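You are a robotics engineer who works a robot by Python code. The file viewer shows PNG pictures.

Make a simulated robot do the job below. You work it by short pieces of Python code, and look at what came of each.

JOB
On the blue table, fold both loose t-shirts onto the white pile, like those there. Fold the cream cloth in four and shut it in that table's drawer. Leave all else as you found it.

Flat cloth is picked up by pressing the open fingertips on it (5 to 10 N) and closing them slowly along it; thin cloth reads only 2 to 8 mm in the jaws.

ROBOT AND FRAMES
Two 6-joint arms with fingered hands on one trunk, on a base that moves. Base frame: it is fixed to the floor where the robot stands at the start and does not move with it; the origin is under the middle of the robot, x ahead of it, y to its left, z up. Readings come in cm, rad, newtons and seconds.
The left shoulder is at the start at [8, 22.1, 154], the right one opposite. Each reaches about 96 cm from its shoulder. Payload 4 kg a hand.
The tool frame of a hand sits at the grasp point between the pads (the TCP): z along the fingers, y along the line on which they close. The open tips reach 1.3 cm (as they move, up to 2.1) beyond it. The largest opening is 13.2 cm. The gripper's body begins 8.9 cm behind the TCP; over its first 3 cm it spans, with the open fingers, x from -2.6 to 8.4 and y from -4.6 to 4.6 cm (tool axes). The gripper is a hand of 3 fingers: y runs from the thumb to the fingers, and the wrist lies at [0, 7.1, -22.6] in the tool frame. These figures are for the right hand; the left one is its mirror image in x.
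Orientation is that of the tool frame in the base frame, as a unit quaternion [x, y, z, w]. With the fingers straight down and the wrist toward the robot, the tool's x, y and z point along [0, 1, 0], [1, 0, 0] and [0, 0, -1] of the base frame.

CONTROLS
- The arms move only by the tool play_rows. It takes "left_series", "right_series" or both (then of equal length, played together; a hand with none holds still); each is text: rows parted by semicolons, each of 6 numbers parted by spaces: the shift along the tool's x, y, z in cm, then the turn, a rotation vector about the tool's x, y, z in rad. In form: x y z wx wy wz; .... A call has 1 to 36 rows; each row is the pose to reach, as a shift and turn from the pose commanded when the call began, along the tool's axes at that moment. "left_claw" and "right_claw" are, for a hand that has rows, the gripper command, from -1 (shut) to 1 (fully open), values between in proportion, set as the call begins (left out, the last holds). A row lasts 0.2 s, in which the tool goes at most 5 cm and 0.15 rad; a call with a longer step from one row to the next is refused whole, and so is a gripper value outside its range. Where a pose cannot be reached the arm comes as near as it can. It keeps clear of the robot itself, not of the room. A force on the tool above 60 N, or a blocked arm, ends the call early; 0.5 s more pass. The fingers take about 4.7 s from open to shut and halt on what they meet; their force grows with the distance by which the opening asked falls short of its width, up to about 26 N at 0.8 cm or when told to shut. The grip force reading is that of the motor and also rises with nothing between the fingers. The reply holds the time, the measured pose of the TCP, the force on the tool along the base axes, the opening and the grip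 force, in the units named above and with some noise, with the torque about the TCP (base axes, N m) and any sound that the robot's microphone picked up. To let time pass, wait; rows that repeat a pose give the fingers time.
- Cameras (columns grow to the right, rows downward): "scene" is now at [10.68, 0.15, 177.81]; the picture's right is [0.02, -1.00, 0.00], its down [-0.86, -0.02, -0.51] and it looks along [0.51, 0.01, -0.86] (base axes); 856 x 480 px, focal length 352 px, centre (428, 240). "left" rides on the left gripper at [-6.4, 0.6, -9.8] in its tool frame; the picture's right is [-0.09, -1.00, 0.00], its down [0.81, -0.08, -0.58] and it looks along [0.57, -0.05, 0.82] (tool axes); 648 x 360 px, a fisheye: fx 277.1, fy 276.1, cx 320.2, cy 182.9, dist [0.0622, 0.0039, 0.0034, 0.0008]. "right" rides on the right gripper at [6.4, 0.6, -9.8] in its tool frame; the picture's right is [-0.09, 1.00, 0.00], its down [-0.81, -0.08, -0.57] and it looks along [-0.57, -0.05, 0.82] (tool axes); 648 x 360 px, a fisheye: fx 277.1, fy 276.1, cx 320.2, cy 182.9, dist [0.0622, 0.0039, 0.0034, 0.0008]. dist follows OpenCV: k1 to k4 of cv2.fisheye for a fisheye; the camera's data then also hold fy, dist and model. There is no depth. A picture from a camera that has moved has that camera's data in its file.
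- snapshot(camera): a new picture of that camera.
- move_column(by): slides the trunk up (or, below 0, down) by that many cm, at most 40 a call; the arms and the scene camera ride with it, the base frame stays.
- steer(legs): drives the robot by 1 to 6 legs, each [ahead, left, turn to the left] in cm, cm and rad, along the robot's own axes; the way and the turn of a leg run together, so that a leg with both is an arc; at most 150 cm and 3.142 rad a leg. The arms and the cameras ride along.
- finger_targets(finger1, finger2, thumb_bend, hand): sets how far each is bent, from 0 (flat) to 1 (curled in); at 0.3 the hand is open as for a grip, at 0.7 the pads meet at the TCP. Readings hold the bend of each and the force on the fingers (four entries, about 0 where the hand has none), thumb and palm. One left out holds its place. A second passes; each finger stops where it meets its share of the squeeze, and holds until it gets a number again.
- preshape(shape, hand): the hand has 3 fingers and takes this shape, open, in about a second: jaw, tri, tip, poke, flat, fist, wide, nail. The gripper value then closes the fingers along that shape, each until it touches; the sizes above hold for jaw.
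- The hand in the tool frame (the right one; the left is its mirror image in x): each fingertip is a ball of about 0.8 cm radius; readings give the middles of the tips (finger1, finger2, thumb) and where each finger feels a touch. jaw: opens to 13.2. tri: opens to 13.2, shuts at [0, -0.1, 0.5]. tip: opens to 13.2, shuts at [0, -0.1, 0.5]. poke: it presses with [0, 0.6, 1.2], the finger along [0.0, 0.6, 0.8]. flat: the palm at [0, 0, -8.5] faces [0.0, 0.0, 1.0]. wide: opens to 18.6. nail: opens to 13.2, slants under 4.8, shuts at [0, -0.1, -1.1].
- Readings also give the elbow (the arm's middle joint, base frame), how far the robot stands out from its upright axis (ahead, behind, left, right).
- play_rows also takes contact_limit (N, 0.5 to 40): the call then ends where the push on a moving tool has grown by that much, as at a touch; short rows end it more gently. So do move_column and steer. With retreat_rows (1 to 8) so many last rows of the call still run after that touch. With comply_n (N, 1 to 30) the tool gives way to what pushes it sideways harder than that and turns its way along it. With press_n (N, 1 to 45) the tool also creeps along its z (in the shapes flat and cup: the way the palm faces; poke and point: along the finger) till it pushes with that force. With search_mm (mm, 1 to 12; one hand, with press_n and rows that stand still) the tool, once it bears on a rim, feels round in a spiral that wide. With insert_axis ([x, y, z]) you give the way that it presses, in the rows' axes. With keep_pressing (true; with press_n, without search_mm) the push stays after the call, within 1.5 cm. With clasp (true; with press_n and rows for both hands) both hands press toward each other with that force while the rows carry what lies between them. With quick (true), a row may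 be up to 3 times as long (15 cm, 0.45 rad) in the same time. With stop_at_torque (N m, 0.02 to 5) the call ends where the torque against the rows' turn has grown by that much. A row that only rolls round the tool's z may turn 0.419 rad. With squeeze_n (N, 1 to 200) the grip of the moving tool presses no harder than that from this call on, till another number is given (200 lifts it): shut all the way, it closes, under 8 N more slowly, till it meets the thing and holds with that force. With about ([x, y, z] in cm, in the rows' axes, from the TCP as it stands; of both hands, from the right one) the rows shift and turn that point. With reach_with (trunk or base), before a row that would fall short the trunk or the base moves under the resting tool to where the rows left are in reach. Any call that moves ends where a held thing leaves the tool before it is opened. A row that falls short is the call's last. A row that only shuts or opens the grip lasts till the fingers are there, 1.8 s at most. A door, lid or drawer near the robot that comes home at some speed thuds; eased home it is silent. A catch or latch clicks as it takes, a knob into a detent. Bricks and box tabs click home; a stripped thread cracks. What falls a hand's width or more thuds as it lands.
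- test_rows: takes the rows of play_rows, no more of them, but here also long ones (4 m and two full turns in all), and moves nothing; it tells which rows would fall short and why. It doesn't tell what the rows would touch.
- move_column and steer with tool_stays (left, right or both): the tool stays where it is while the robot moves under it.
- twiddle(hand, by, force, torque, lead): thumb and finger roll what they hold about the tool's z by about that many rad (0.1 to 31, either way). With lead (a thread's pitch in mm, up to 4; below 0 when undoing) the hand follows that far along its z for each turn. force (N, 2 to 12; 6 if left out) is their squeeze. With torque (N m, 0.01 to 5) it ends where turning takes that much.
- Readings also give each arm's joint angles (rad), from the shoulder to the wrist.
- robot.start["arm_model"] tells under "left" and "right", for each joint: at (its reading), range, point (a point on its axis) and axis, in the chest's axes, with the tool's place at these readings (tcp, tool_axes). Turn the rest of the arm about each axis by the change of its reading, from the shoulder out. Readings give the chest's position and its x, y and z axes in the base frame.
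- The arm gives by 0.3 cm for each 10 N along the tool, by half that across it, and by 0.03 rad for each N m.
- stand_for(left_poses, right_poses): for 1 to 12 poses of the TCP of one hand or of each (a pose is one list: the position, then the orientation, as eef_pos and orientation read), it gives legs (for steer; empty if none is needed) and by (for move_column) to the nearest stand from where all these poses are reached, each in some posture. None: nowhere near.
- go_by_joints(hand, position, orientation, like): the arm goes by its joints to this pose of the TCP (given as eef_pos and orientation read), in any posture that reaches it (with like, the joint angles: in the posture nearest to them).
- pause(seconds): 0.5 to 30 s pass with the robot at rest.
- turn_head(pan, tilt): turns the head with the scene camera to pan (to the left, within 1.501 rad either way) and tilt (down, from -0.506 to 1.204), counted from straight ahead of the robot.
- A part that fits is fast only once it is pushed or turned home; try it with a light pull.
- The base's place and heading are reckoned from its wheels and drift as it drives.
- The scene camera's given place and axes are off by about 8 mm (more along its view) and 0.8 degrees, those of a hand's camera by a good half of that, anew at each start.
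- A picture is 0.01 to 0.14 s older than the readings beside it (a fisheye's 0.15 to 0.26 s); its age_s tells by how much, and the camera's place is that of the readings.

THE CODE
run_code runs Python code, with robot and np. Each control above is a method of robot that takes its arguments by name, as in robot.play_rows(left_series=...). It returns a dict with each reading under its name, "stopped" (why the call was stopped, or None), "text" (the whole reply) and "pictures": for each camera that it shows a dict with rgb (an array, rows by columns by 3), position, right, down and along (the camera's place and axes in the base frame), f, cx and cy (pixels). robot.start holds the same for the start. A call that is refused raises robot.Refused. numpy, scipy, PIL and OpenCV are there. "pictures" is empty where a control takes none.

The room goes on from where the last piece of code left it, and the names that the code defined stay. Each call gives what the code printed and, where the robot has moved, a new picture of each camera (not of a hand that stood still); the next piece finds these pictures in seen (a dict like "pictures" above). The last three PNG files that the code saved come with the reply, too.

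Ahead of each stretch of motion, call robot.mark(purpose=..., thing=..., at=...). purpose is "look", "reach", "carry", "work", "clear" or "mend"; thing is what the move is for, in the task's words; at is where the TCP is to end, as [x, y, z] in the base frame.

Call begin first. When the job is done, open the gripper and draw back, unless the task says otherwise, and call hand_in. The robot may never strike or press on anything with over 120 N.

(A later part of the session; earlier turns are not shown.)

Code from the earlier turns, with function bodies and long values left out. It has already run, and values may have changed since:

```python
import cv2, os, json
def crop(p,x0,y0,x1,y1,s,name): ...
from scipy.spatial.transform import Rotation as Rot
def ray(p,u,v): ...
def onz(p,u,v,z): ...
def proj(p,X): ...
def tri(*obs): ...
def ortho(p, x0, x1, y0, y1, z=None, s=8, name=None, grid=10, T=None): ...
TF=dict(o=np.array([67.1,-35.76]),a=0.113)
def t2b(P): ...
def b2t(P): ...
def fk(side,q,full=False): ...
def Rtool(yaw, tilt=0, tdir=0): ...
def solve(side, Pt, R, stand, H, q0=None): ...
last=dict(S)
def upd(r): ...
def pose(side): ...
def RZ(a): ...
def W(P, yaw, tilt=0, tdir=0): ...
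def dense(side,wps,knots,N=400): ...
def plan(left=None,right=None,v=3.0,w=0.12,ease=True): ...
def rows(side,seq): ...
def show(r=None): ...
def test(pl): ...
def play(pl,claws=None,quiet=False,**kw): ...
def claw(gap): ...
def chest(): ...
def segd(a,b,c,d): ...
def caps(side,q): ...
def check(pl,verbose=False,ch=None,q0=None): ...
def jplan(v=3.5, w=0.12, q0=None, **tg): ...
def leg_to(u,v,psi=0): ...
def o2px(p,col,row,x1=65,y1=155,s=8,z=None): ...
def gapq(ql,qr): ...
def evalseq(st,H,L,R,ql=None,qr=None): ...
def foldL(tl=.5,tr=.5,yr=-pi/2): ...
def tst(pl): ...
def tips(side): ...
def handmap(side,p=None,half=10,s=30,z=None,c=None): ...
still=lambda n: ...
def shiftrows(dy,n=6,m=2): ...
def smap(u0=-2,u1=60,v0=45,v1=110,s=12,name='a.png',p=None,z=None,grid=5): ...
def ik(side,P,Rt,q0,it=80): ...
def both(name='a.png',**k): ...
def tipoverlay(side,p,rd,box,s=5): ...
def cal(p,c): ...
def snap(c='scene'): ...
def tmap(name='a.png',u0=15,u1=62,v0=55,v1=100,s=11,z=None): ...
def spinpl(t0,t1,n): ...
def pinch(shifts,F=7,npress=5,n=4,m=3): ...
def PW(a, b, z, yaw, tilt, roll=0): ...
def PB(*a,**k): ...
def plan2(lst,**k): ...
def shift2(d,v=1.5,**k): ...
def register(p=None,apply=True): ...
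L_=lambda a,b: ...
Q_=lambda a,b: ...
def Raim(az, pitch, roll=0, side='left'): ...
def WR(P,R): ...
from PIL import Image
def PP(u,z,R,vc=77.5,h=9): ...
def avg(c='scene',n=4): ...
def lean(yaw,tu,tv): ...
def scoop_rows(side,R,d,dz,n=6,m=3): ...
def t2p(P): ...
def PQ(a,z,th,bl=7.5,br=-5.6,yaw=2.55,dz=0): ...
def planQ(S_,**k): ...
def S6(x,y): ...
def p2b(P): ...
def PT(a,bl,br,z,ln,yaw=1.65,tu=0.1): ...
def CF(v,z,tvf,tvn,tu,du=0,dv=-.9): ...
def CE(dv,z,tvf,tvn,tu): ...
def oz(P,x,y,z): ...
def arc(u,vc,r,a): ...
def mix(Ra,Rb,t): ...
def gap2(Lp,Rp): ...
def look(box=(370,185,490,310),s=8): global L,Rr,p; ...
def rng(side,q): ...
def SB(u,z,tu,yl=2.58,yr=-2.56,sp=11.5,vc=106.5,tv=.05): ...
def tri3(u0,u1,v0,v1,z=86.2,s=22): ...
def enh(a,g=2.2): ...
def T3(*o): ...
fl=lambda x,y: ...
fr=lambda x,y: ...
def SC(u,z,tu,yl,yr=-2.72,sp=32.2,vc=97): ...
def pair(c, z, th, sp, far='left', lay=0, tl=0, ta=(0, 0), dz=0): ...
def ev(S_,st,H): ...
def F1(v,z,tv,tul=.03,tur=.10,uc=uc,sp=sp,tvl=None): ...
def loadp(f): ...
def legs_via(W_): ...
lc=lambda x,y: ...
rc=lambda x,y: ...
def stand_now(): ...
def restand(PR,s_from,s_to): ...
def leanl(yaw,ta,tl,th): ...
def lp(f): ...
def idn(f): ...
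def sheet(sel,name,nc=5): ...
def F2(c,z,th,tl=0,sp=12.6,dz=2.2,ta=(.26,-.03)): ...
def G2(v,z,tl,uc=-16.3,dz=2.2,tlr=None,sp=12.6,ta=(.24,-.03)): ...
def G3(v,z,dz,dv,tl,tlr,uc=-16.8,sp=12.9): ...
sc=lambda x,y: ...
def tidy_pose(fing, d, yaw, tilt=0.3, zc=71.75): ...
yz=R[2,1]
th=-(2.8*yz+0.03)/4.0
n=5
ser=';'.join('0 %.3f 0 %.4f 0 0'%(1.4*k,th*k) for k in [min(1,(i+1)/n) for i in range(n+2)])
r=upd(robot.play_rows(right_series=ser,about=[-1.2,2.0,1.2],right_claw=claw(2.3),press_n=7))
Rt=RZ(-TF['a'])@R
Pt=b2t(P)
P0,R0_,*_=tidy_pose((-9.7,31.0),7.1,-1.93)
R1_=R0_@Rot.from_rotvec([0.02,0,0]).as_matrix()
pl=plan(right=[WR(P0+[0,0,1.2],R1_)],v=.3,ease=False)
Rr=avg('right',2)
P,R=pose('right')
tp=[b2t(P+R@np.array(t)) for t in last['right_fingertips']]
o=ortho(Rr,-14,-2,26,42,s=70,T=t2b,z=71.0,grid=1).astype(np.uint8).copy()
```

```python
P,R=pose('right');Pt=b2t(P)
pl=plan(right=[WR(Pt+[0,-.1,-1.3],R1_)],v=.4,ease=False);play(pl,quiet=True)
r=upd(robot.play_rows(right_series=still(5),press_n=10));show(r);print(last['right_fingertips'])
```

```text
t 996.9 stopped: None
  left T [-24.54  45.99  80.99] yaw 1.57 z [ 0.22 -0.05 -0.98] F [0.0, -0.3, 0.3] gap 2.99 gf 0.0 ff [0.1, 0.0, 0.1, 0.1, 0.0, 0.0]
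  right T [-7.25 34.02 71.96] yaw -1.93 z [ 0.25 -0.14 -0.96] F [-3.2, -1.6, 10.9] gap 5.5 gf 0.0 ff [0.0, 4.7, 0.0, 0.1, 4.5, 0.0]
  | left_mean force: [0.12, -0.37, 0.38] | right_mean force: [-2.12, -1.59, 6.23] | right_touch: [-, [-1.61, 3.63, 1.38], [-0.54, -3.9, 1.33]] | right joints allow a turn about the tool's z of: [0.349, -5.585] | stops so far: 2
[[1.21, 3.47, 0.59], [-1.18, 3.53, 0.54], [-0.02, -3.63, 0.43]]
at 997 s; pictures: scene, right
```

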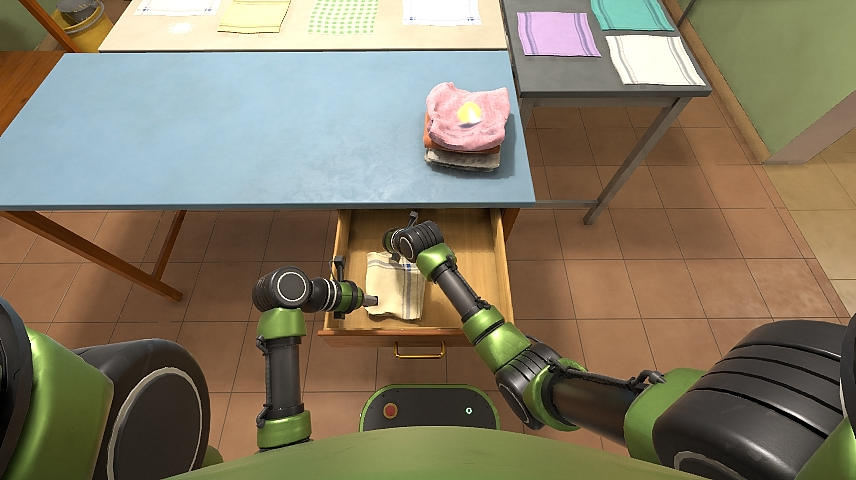

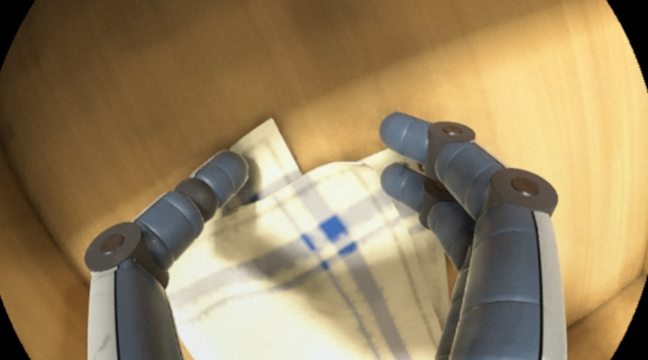

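```python
robot.mark(purpose='work',thing='cream cloth',at=list(t2b(np.array([-7.8,32.5,71.9]))))
n=3
ser=';'.join('0 %.3f %.3f %.4f 0 0'%(0.8*k,0.12*k,-0.022*k) for k in [min(1,(i+1)/n) for i in range(n+1)])
r=upd(robot.play_rows(right_series=ser,about=[-1.2,3.0,1.2],right_claw=claw(3.9)));show(r)
print(last['right_fingertips'])
Rr=avg('right',2)
P,R=pose('right')
tp=[b2t(P+R@np.array(t)) for t in last['right_fingertips']];print(np.round(tp,2))
o=ortho(Rr,-14,-2,26,42,s=70,T=t2b,z=71.0,grid=1).astype(np.uint8).copy()
Image.fromarray(o).save('b.png')
```

```text
t 998.4 stopped: None
  left T [-24.5   45.94  80.99] yaw 1.57 z [ 0.22 -0.05 -0.98] F [0.3, -0.3, 0.3] gap 2.99 gf 0.0 ff [0.0, 0.1, 0.0, 0.1, 0.1, 0.0]
  right T [-7.44 33.08 71.6 ] yaw -1.94 z [ 0.24 -0.16 -0.96] F [-1.6, -3.5, 8.4] gap 2.64 gf 7.3 ff [0.1, 6.0, 0.0, 0.1, 0.0, 0.1]
  | right_touch: [-, [-1.56, 1.42, 1.03], -] | right joints allow a turn about the tool's z of: [0.349, -5.585] | stops so far: 2
[[1.25, 1.08, 0.17], [-1.19, 1.63, 0.07], [0.0, -1.01, -0.18]]
[[-6.66 31.64 71.87]
 [-9.08 31.94 71.3 ]
 [-7.12 34.05 71.71]]
at 999 s; pictures: scene, right, b.png
```

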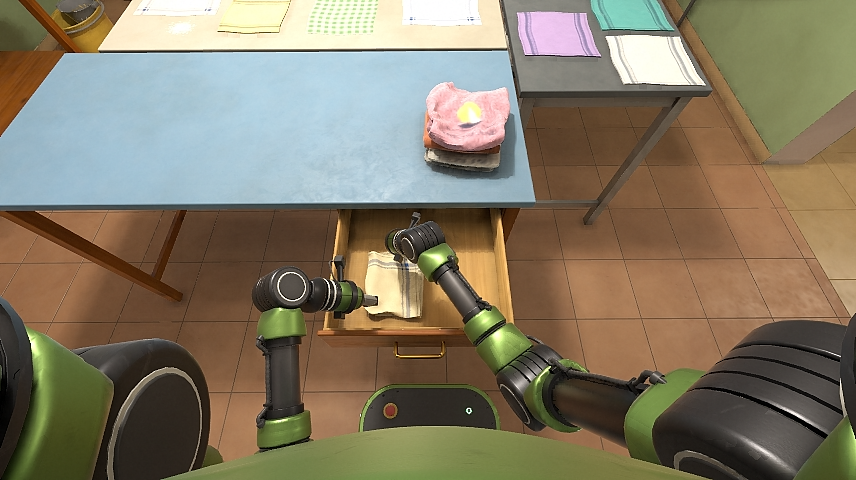

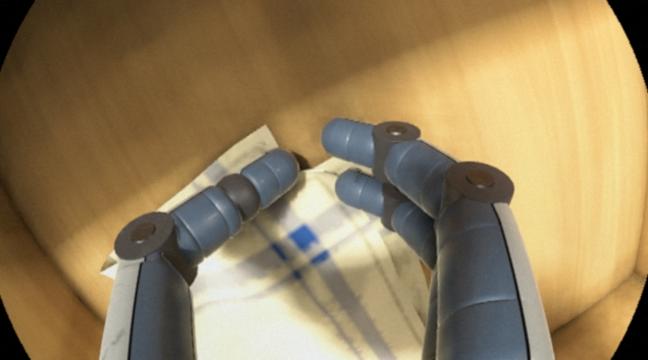

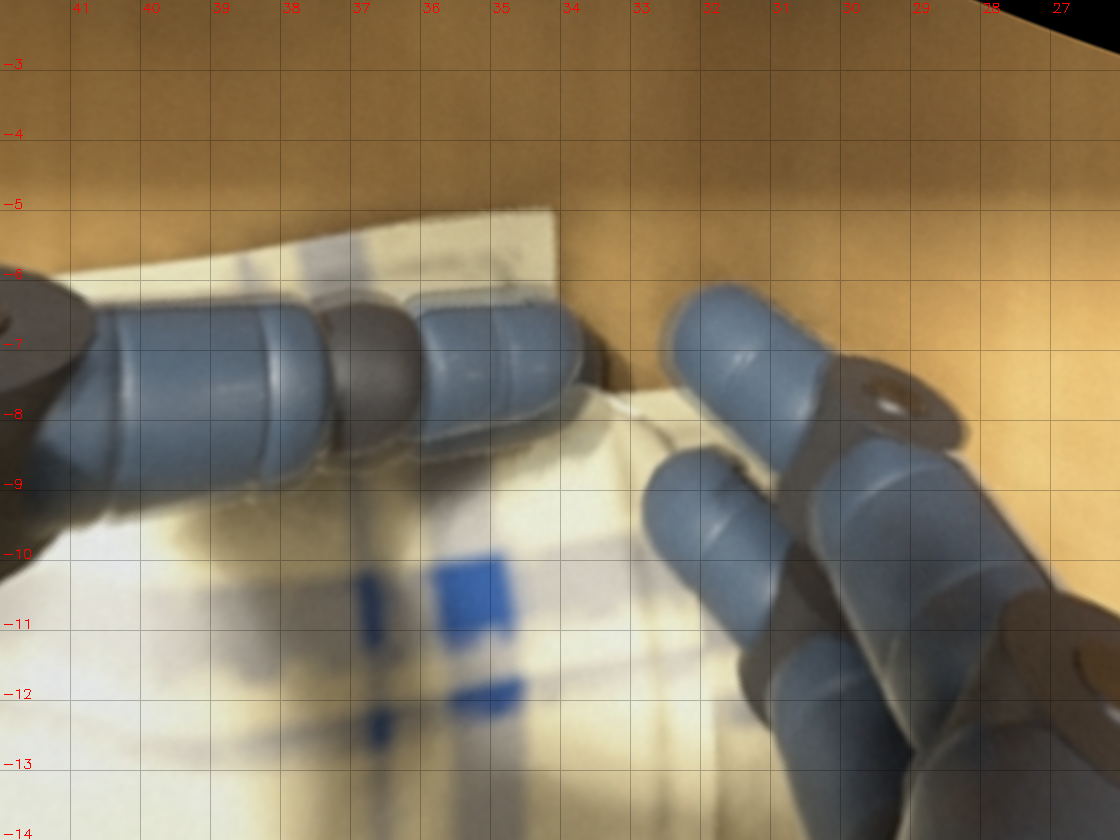

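```python
P,R=pose('right');Rt=RZ(-TF['a'])@R;Pt=b2t(P)
pl=plan(right=[WR(Pt+[1.3,.5,0.0],Rt)],v=.3,ease=False)
print('camera at end',b2t(pl['right'][-1][0]+R@np.array([6.4,.6,-9.8])))
robot.mark(purpose='work',thing='cream cloth',at=list(pl['right'][-1][0]))
play(pl,press_n=5);print(last['right_fingertips'])
Rr=avg('right',2)
o=ortho(Rr,-14,-2,26,42,s=70,T=t2b,z=71.0,grid=1).astype(np.uint8).copy()
Image.fromarray(o).save('b.png')
```

```text
camera at end [-2.99 32.51 82.84]
t 1000.4 stopped: None
  left T [-24.5   45.99  80.99] yaw 1.57 z [ 0.22 -0.05 -0.98] F [0.2, -0.3, 0.3] gap 2.99 gf 0.1 ff [0.0, 0.0, 0.1, 0.0, 0.0, 0.1]
  right T [-6.28 33.77 71.95] yaw -1.94 z [ 0.24 -0.16 -0.96] F [-2.2, -2.8, 5.6] gap 2.2 gf 0.5 ff [0.0, 3.4, 0.0, 0.0, 0.7, 0.0]
  | right_touch: [-, [-1.57, 1.81, 1.33], [-0.49, -2.02, 1.45]] | right joints allow a turn about the tool's z of: [0.349, -5.585] | stops so far: 2
[[1.15, 1.52, 0.48], [-1.21, 1.98, 0.36], [0.03, -1.93, 0.41]]
at 1000 s; pictures: scene, right, b.png
```

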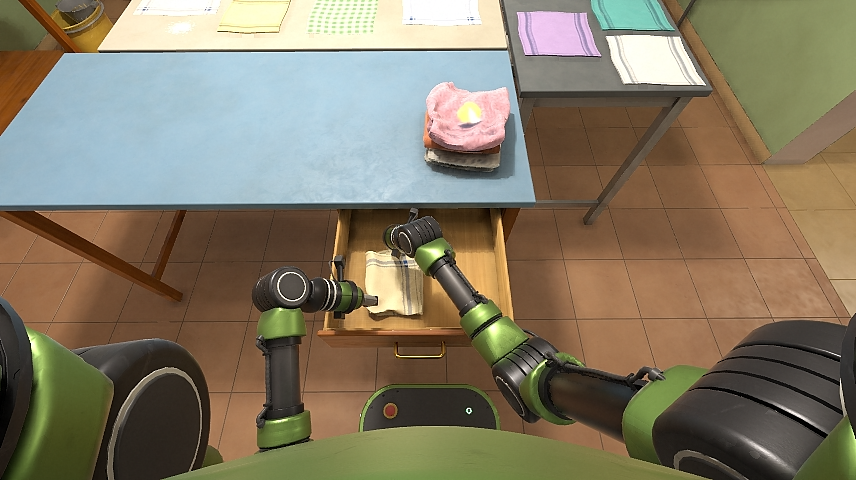

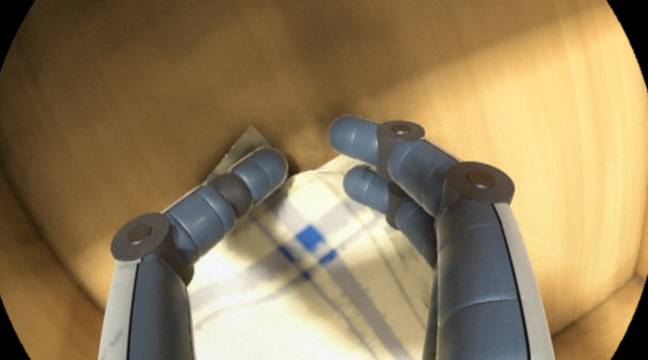

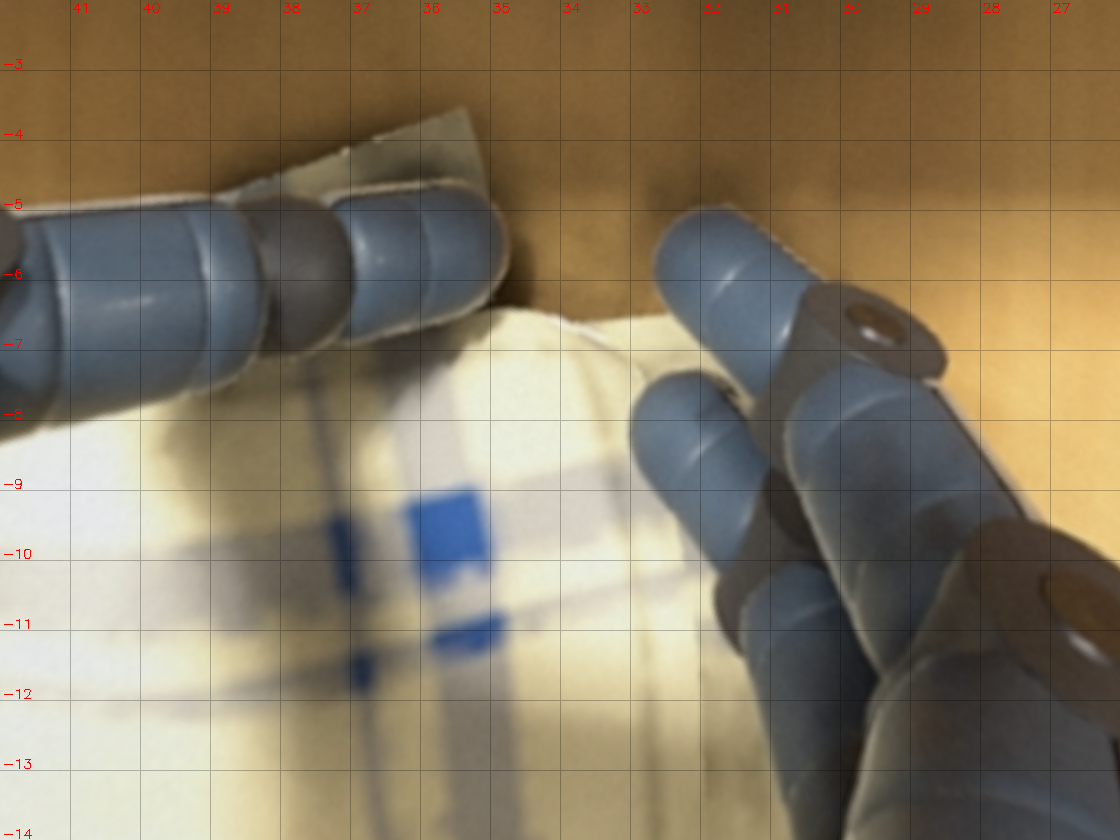

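```python
P,R=pose('right');Rt=RZ(-TF['a'])@R;Pt=b2t(P)
f2=np.array(last['right_fingertips'][1]);F2c=Pt+Rt@f2;print(F2c)
d=np.array([.68,.73,0]);ax=np.cross([0,0,-1.],d)
R2=Rot.from_rotvec(ax*.27).as_matrix()@Rt
A1=F2c+[0.1,0.1,0]-R2@f2
print('thumb',A1+R2@np.array(last['right_fingertips'][2]),'cam',A1+[1.5,1.8,0]+R2@np.array([6.4,.6,-9.8]),R2[:,2])
pl=plan(right=[WR(A1,R2)],v=.3,w=.06,ease=False);check(pl)
if tst(pl):
    play(pl,contact_limit=10);print(last['right_fingertips'])
Rr=avg('right',2)
o=ortho(Rr,-14,-2,26,42,s=70,T=t2b,z=71.0,grid=1).astype(np.uint8).copy()
Image.fromarray(o).save('b.png')
```

```text
[-7.99 32.26 71.39]
thumb [-5.47 35.47 72.53] cam [-3.76 32.2  83.73] [ 0.42  0.02 -0.91]
right rows 5 maxerr 0.01@4 margins [1.3  1.19 1.1  2.42 1.17 0.72] qend [-0.54  0.04  0.    1.47  0.45 -0.63  2.11] maxdq 0.06
arm gap min 9.5@0
['every row is in reach']
t 1002.0 stopped: stopped in row 4 (right hand): the held thing left the tool; the commanded pose is now the measured one
  left T [-24.47  46.    80.99] yaw 1.57 z [ 0.22 -0.05 -0.98] F [0.2, -0.2, 0.4] gap 2.99 gf 0.1 ff [0.0, 0.0, 0.1, 0.0, 0.0, 0.0]
  right T [-6.2  33.83 72.48] yaw -1.94 z [ 0.35 -0.05 -0.94] F [-0.5, -0.9, 2.3] gap 4.07 gf 0.0 ff [0.0, 2.3, 0.1, 0.1, 0.0, 0.0]
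  | right_touch: [-, [-1.59, 3.0, 1.41], -] | right joints allow a turn about the tool's z of: [0.349, -5.585] | stops so far: 2 | stopped in row 4 (right hand): the held thing left the tool; the commanded pose is now the measured one
[[1.13, 2.69, 0.54], [-1.2, 3.03, 0.54], [-0.02, -2.96, 0.42]]
at 1002 s; pictures: scene, right, b.png
```

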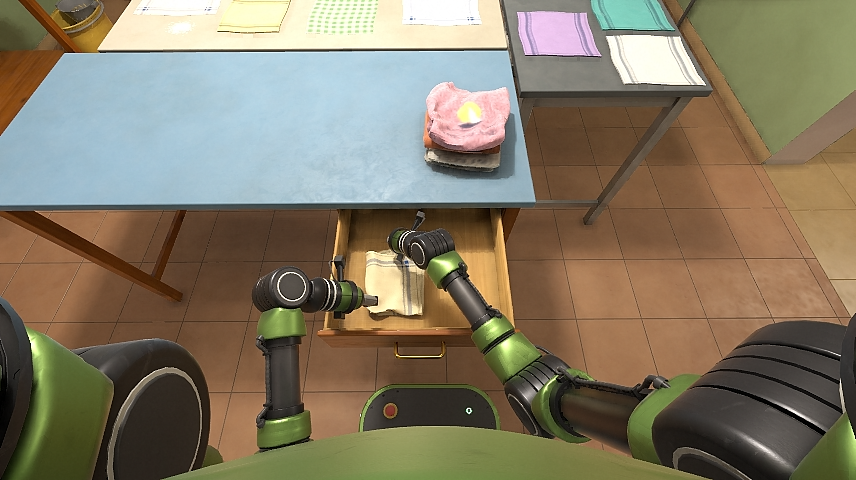

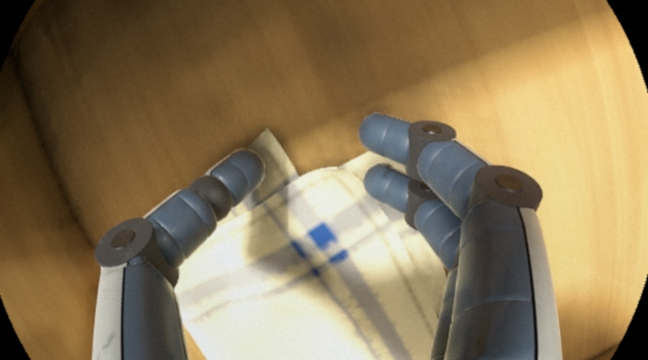

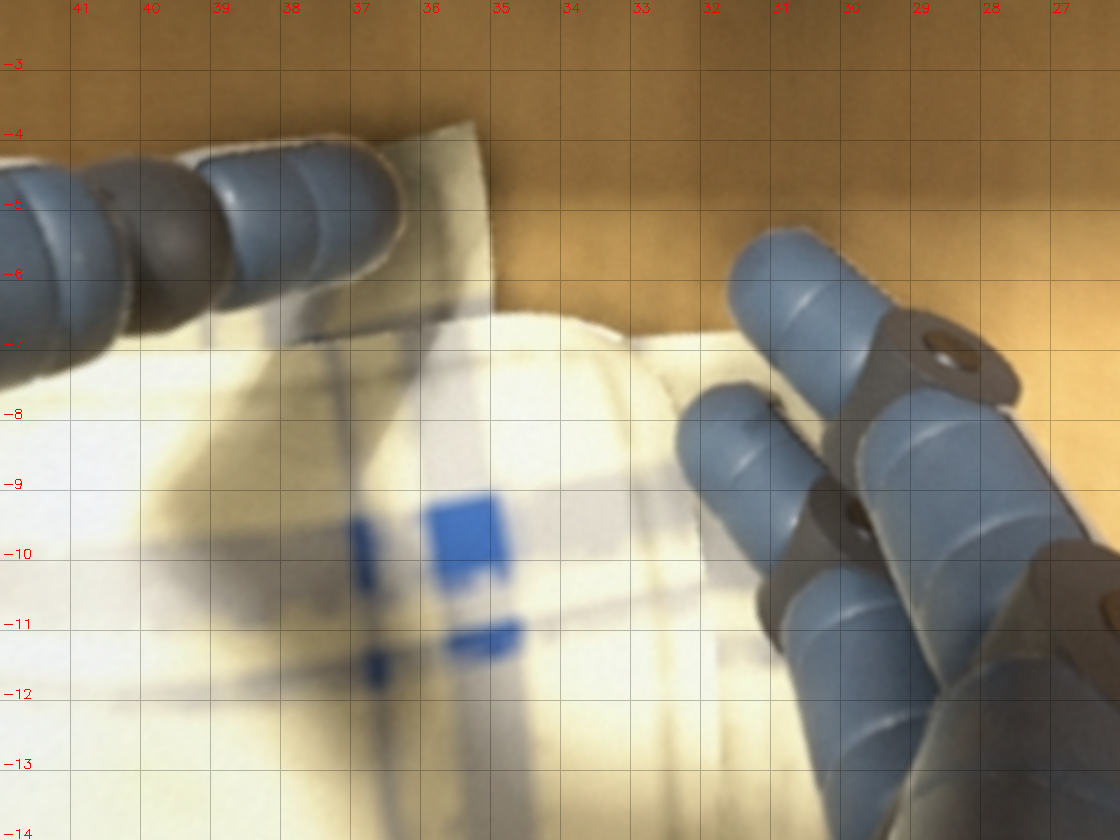

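```python
P,R=pose('right');Rt=RZ(-TF['a'])@R;Pt=b2t(P)
f2=np.array(last['right_fingertips'][1]);F2c=Pt+Rt@f2;print(F2c)
R2=Rot.from_rotvec(np.cross([0,0,-1.],[1,0,0])*.1).as_matrix()@Rt
A1=F2c+[1.4,2.1,0]-R2@f2
print('thumb',A1+R2@np.array(last['right_fingertips'][2]),'cam',A1+R2@np.array([6.4,.6,-9.8]),R2[:,2])
pl=plan(right=[WR(A1,R2)],v=.35,w=.06,ease=False);check(pl)
if tst(pl):
    play(pl,press_n=4);print(last['right_fingertips'])
Rr=avg('right',2)
o=ortho(Rr,-14,-2,26,42,s=70,T=t2b,z=71.0,grid=1).astype(np.uint8).copy()
Image.fromarray(o).save('b.png')
```

```text
[-8.14 31.44 71.29]
thumb [-3.72 38.67 72.65] cam [-4.17 33.46 84.1 ] [ 0.44 -0.05 -0.9 ]
right rows 8 maxerr 0.01@7 margins [1.26 1.25 1.13 2.53 1.29 0.76] qend [-0.6   0.11  0.    1.39  0.27 -0.61  2.24] maxdq 0.02
arm gap min 8.4@7
['every row is in reach']
t 1004.1 stopped: None
  left T [-24.48  45.99  81.  ] yaw 1.57 z [ 0.22 -0.05 -0.98] F [0.1, -0.2, 0.3] gap 2.99 gf 0.0 ff [0.0, 0.0, 0.1, 0.0, 0.1, 0.0]
  right T [-4.98 35.85 72.58] yaw -1.94 z [ 0.44 -0.05 -0.9 ] F [-1.2, -2.8, 2.2] gap 3.92 gf 0.0 ff [0.0, 2.4, 0.0, 0.0, 0.0, 0.0]
  | right_touch: [-, [-1.61, 2.58, 1.4], -] | right joints allow a turn about the tool's z of: [0.349, -3.665] | stops so far: 2
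[[1.13, 2.69, 0.54], [-1.14, 2.63, 0.5], [-0.02, -2.96, 0.42]]
at 1004 s; pictures: scene, right, b.png
```

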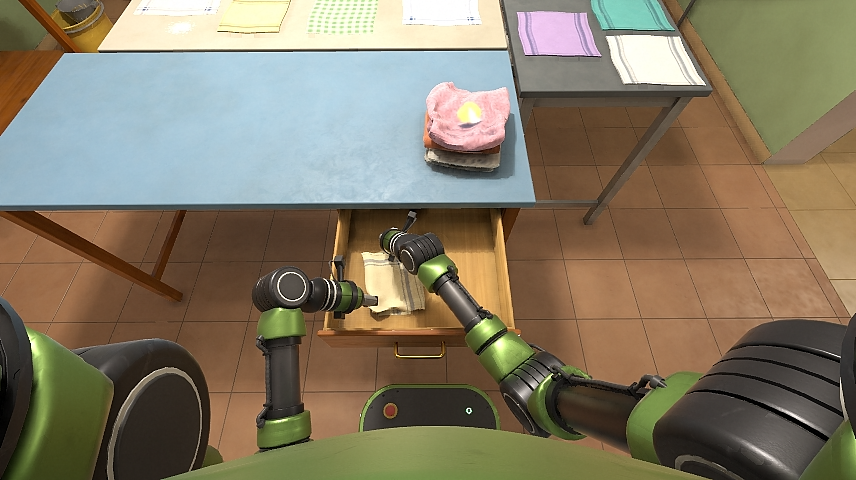

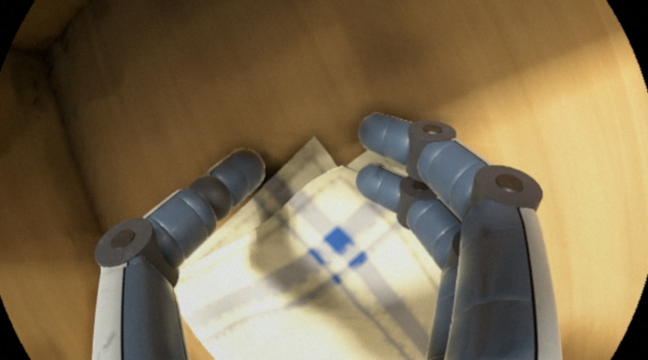

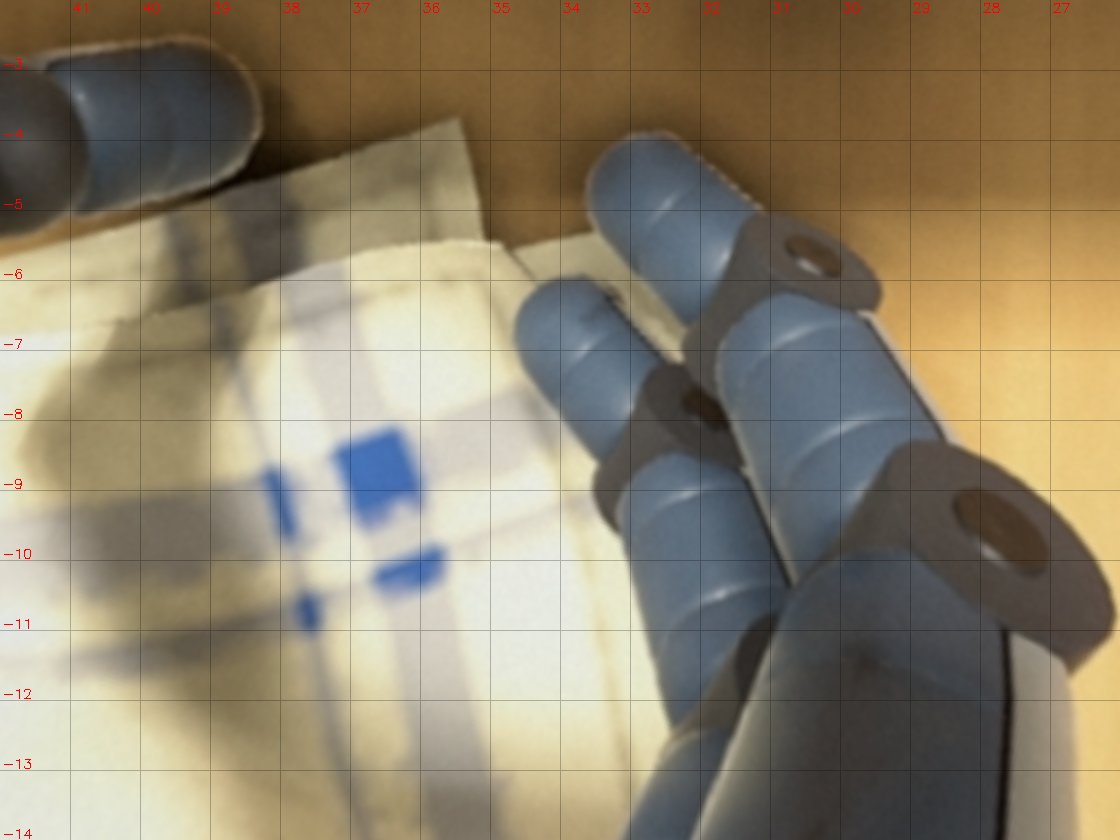

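```python
P,R=pose('right');Rt=RZ(-TF['a'])@R;Pt=b2t(P)
pl=plan(right=[WR(Pt+[-.4,0,2.0],Rt),WR((-8,33,80),lean(-1.8,.4,0)),WR((-12,24,86),lean(-1.4,.3,0.1))],v=2.2,w=.1);check(pl)
if tst(pl):
    robot.mark(purpose='clear',thing='cream cloth',at=list(pl['right'][-1][0]))
    play(pl)
look((330,170,560,370),4)
tri3(-31,1,24,52,z=71.3,s=22)
```

```text
right rows 12 maxerr 0.01@0 margins [1.26 1.12 0.56 2.13 0.41 0.73] qend [-0.23 -0.04  0.    2.    0.73 -1.6   1.67] maxdq 0.10
arm gap min 7.6@1
['every row is in reach']
t 1007.0 stopped: None
  left T [-24.47  45.96  80.99] yaw 1.57 z [ 0.21 -0.04 -0.98] F [0.0, -0.2, 0.4] gap 2.99 gf 0.0 ff [0.1, 0.0, 0.0, 0.0, 0.1, 0.0]
  right T [-12.    23.92  85.85] yaw -1.39 z [ 0.3   0.1  -0.95] F [-0.4, -0.8, -1.4] gap 3.96 gf 0.1 ff [0.0, 0.0, 0.1, 0.0, 0.0, 0.0]
  | right joints allow a turn about the tool's z of: [1.222, -0.524] | stops so far: 2
at 1007 s; pictures: scene, right, a.png, c.png, b.png
```

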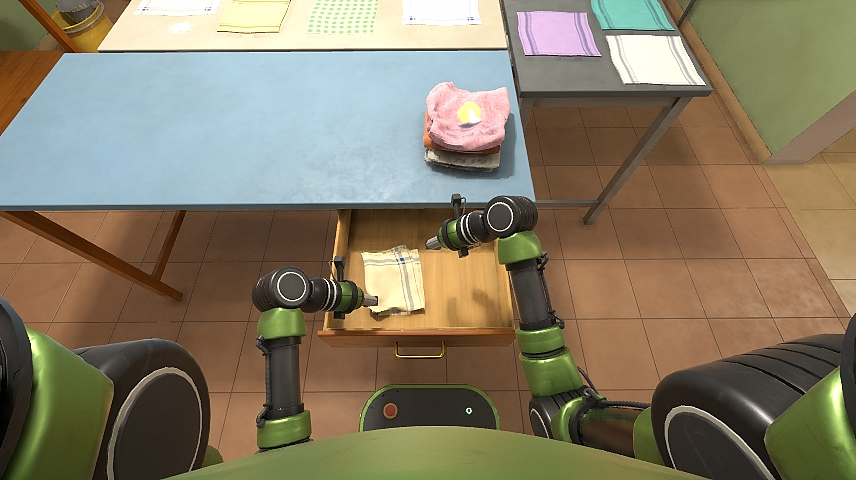

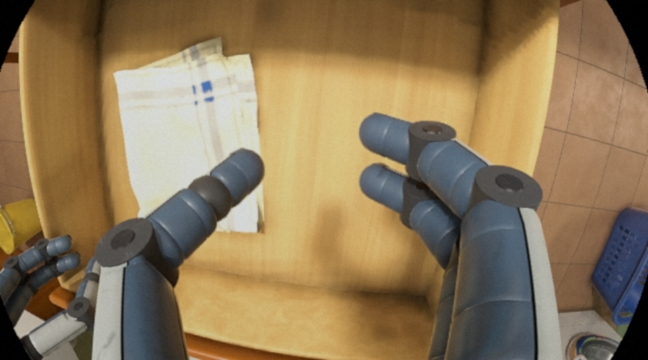

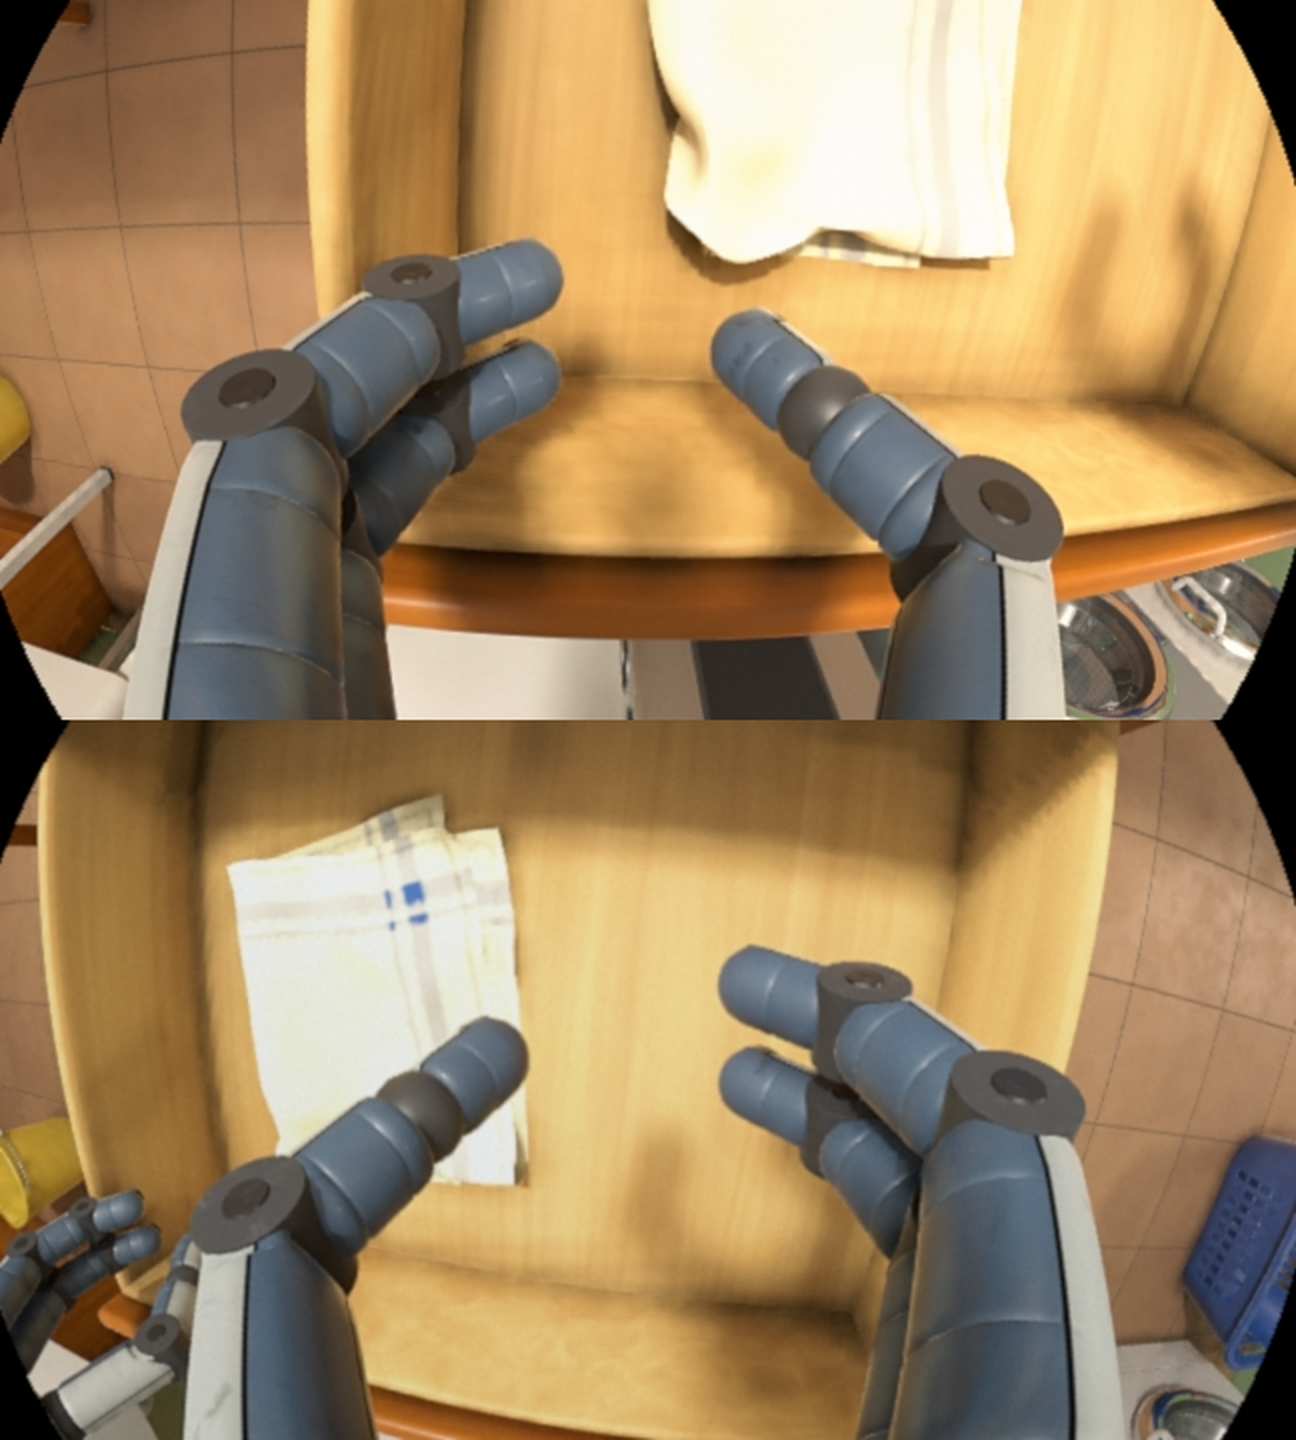

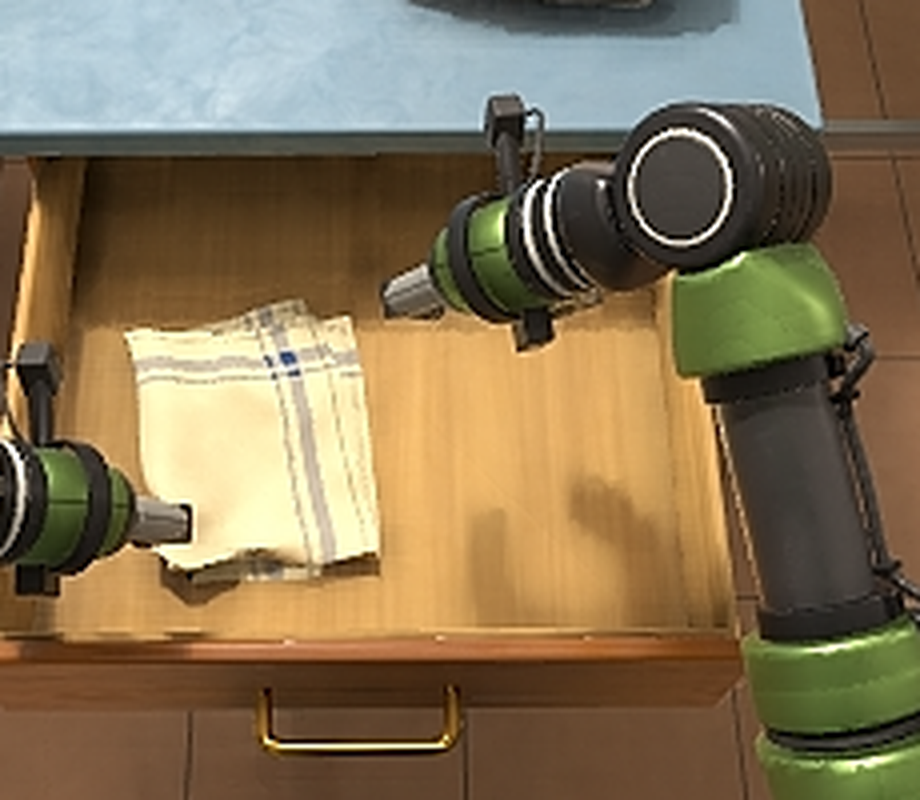

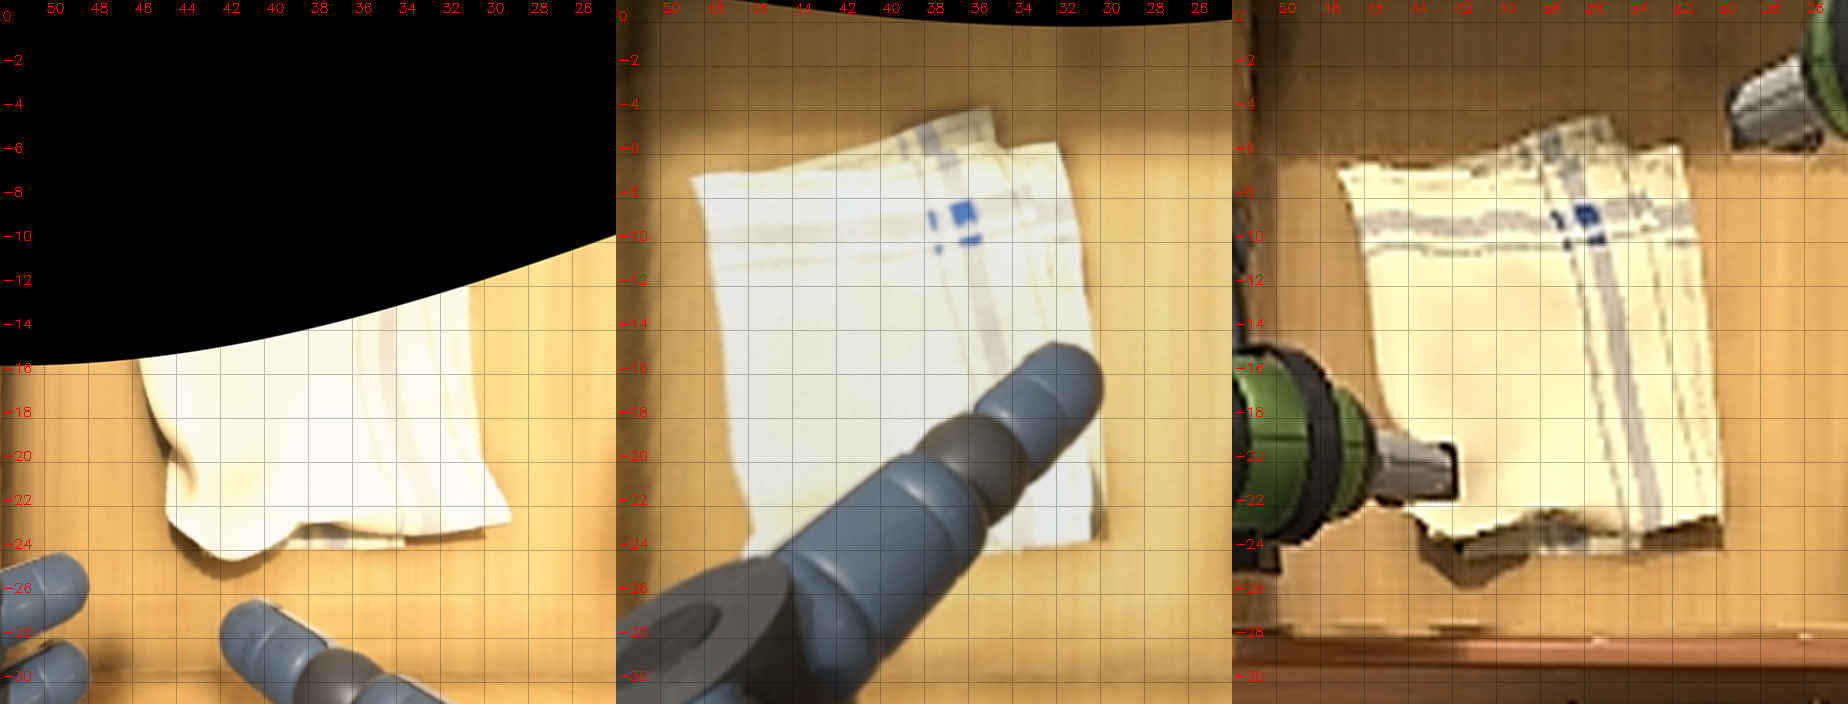

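```python
L=avg('left',5);p=avg('scene',6)
a=np.array(Image.fromarray(L['rgb'][20:160,310:530].astype(np.uint8)).resize((1320,840),Image.LANCZOS));Image.fromarray(enh(a,3)).save('a.png')
a=np.array(Image.fromarray(p['rgb'][238:326,355:432].astype(np.uint8)).resize((924,1056),Image.LANCZOS));Image.fromarray(enh(a,1.5)).save('c.png')
print('fold2 open end',T3((Rr,228/2,(864-720)/2),(p,330+124/4,170+331/4)))
print('top fold1 corner',T3((L,1015/2,256/2),(p,330+378/4,170+552/4),(Rr,513/2,(1184-720)/2)))
print('centre corner',T3((L,742/2,262/2),(p,330+192/4,170+570/4)))
```

```text
fold2 open end ([-7.3, 46.9, 72.7], [0.18, 0.18])
top fold1 corner ([-22.8, 29.8, 72.7], [0.19, 0.27, 0.21])
centre corner ([-24.1, 41.4, 72.5], [0.2, 0.2])
at 1007 s; pictures: a.png, c.png
```

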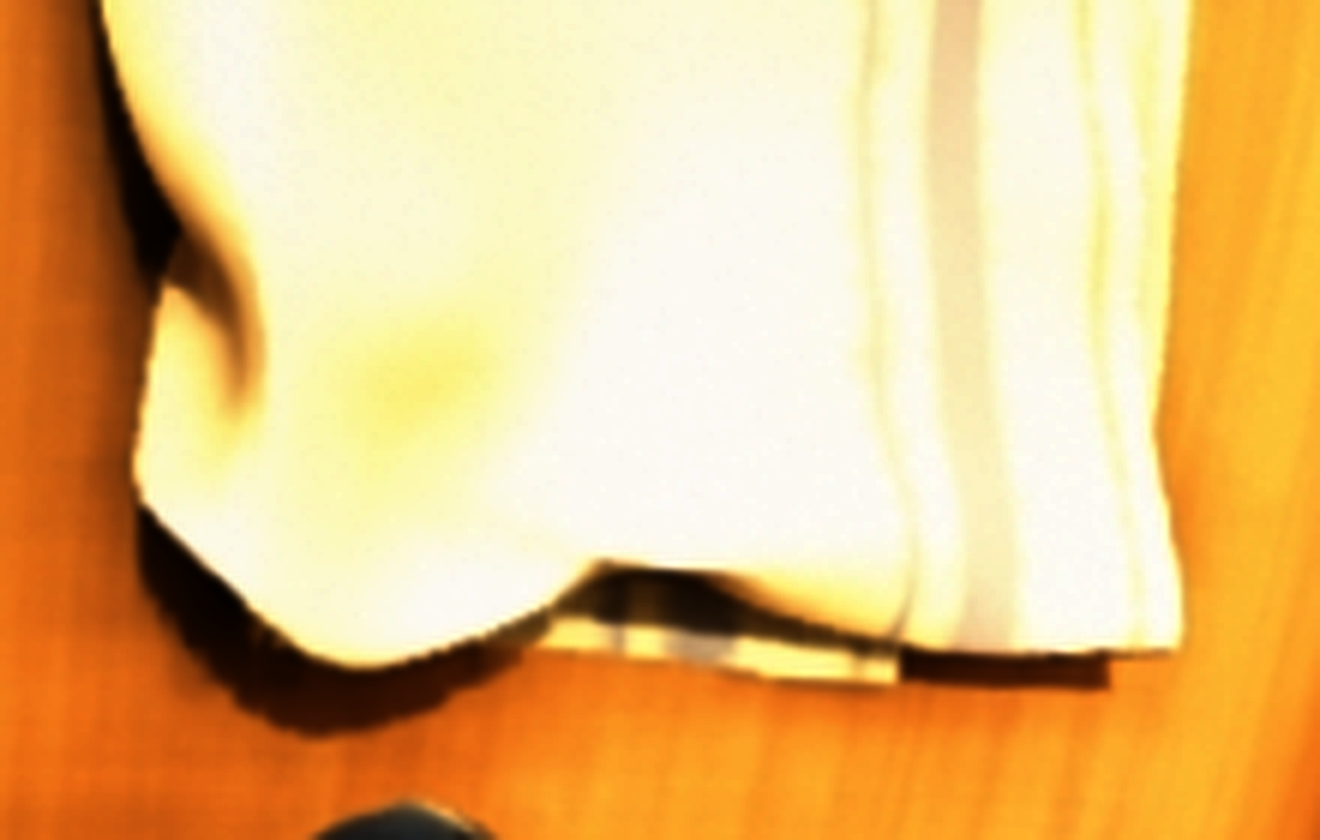

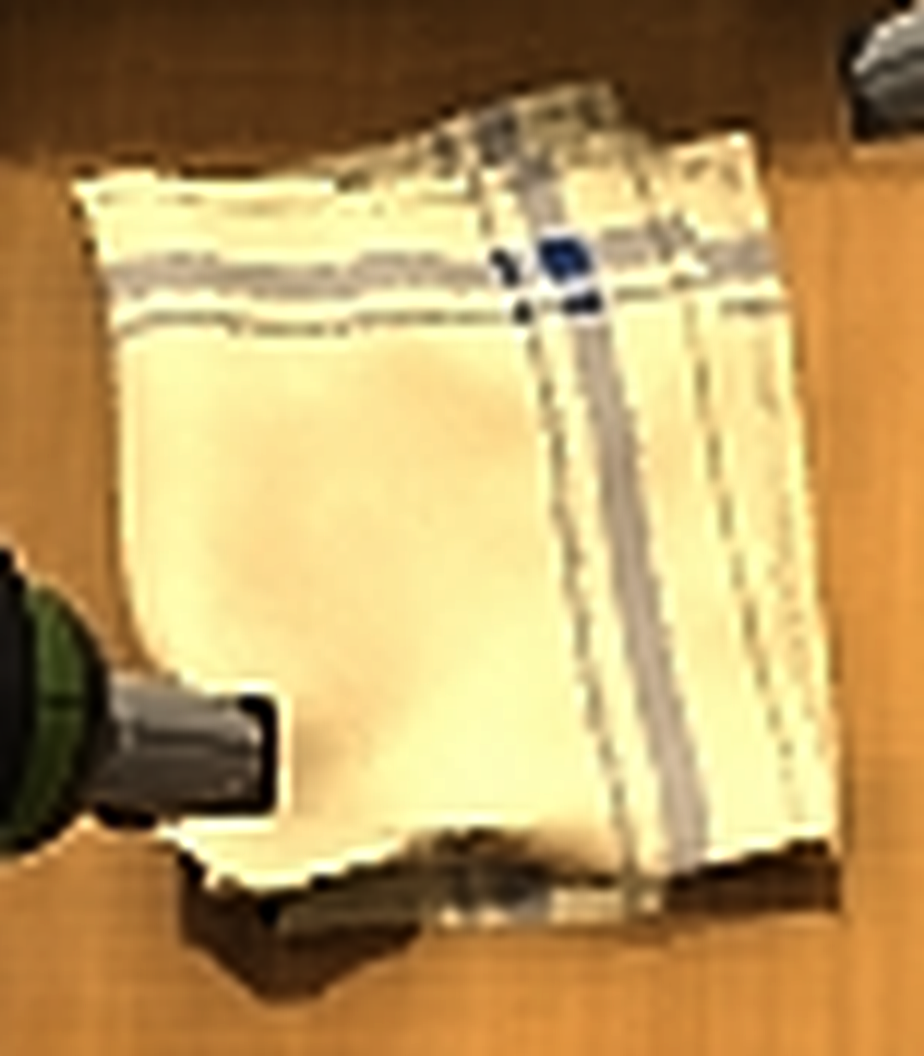

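```python
def pushpose(uface,t,v=43.5,z=76.5,yaw=1.57):
    R=lean(yaw,t,0);lead=np.array([-1.2,.8,.5]) # left hand: the finger on the camera side leads
    return np.array([uface-.85,v,z])-R@lead,R
st=stand_now();print(st)
for H in(143,147,151):
    q=np.array(last['left_joint angles']);o=[]
    for P,R in [((-24.5,46,81+H-135),lean(1.57,.22,-.05)),((-35,45,87),lean(1.57,.3,0)),pushpose(-34,.35),pushpose(-24,.5),pushpose(-12,.85),pushpose(2.5,1.1),pushpose(-12,.9,z=82)]:
        q,e=solve('left',P,R,st,H,q);o.append((round(e,1),float(rng('left',q).min())))
    print(H,o)
print(pushpose(-34,.35)[1][:,0])
```

```text
(-59.46186131003335, 29.29023071751599, -0.010146893412109614)
143 [(np.float64(0.0), 0.36), (np.float64(0.0), 0.25), (np.float64(0.0), 0.39), (np.float64(0.0), 0.58), (np.float64(0.0), 0.78), (np.float64(0.0), 1.03), (np.float64(0.0), 0.72)]
147 [(np.float64(0.0), 0.36), (np.float64(0.0), 0.38), (np.float64(0.0), 0.45), (np.float64(0.0), 0.63), (np.float64(0.0), 0.84), (np.float64(0.0), 0.76), (np.float64(0.0), 0.76)]
151 [(np.float64(0.0), 0.36), (np.float64(0.0), 0.42), (np.float64(0.0), 0.51), (np.float64(0.0), 0.68), (np.float64(0.0), 0.91), (np.float64(6.4), 0.33), (np.float64(0.0), 0.82)]
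[-0.94  0.   -0.34]
at 1007 s; pictures: none, as the robot has not moved
```

```python
robot.mark(purpose='reach',thing='drawer',at=list(WR(*pushpose(-33.6,.35))[0]))
r=upd(robot.move_column(by=9));show(r)
pl=plan(left=[WR((-33,45,88),lean(1.57,.28,0)),WR((-37,44,83),lean(1.57,.33,0)),WR(*pushpose(-33.8,.36))],v=2.5,w=.1);check(pl)
for P,R in pl['left']: print(np.round(b2t(P),1),end=' ')
if tst(pl): play(pl,claws=dict(left=claw(0.6)))
look((330,170,560,370),4)
```

```text
t 1008.7 stopped: None
  left T [-24.48  45.95  89.92] yaw 1.57 z [ 0.21 -0.04 -0.98] F [0.3, -0.4, 0.6] gap 2.99 gf 0.1 ff [0.0, 0.0, 0.1, 0.0, 0.1, 0.0]
  right T [-11.98  23.89  94.84] yaw -1.39 z [ 0.3   0.1  -0.95] F [-0.8, -1.3, -1.9] gap 3.96 gf 0.0 ff [0.0, 0.0, 0.0, 0.0, 0.0, 0.0]
  | stops so far: 2
left rows 11 maxerr 0.02@8 margins [1.7  0.32 0.27 2.02 0.37 1.54] qend [-0.16 -0.74  0.    1.94  0.84 -0.91  1.17] maxdq 0.10
arm gap min 18.1@0
[-25.7  45.9  89.9] [-28.   45.7  89.6] [-30.3  45.4  89. ] [-32.5  45.1  88.2] [-34.5  44.7  87. ] [-36.1  44.4  85.3] [-37.   44.   83.1] [-37.   43.5  80.8] [-36.7  43.1  78.5] [-36.2  42.8  77.2] [-35.9  42.7  76.5] ['every row is in reach']
t 1011.9 stopped: None
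  left T [-35.93  42.75  76.64] yaw 1.57 z [ 0.35  0.   -0.94] F [-0.5, -0.6, 0.7] gap 0.48 gf 0.0 ff [0.0, 0.0, 0.1, 0.0, 0.0, 0.0]
  right T [-12.02  23.9   94.93] yaw -1.39 z [ 0.3   0.1  -0.95] F [-0.6, -1.1, -1.5] gap 3.96 gf 0.0 ff [0.1, 0.0, 0.0, 0.1, 0.0, 0.0]
  | left joints allow a turn about the tool's z of: [5.411, -0.524] | stops so far: 2
at 1012 s; pictures: scene, right, left, a.png, c.png
```

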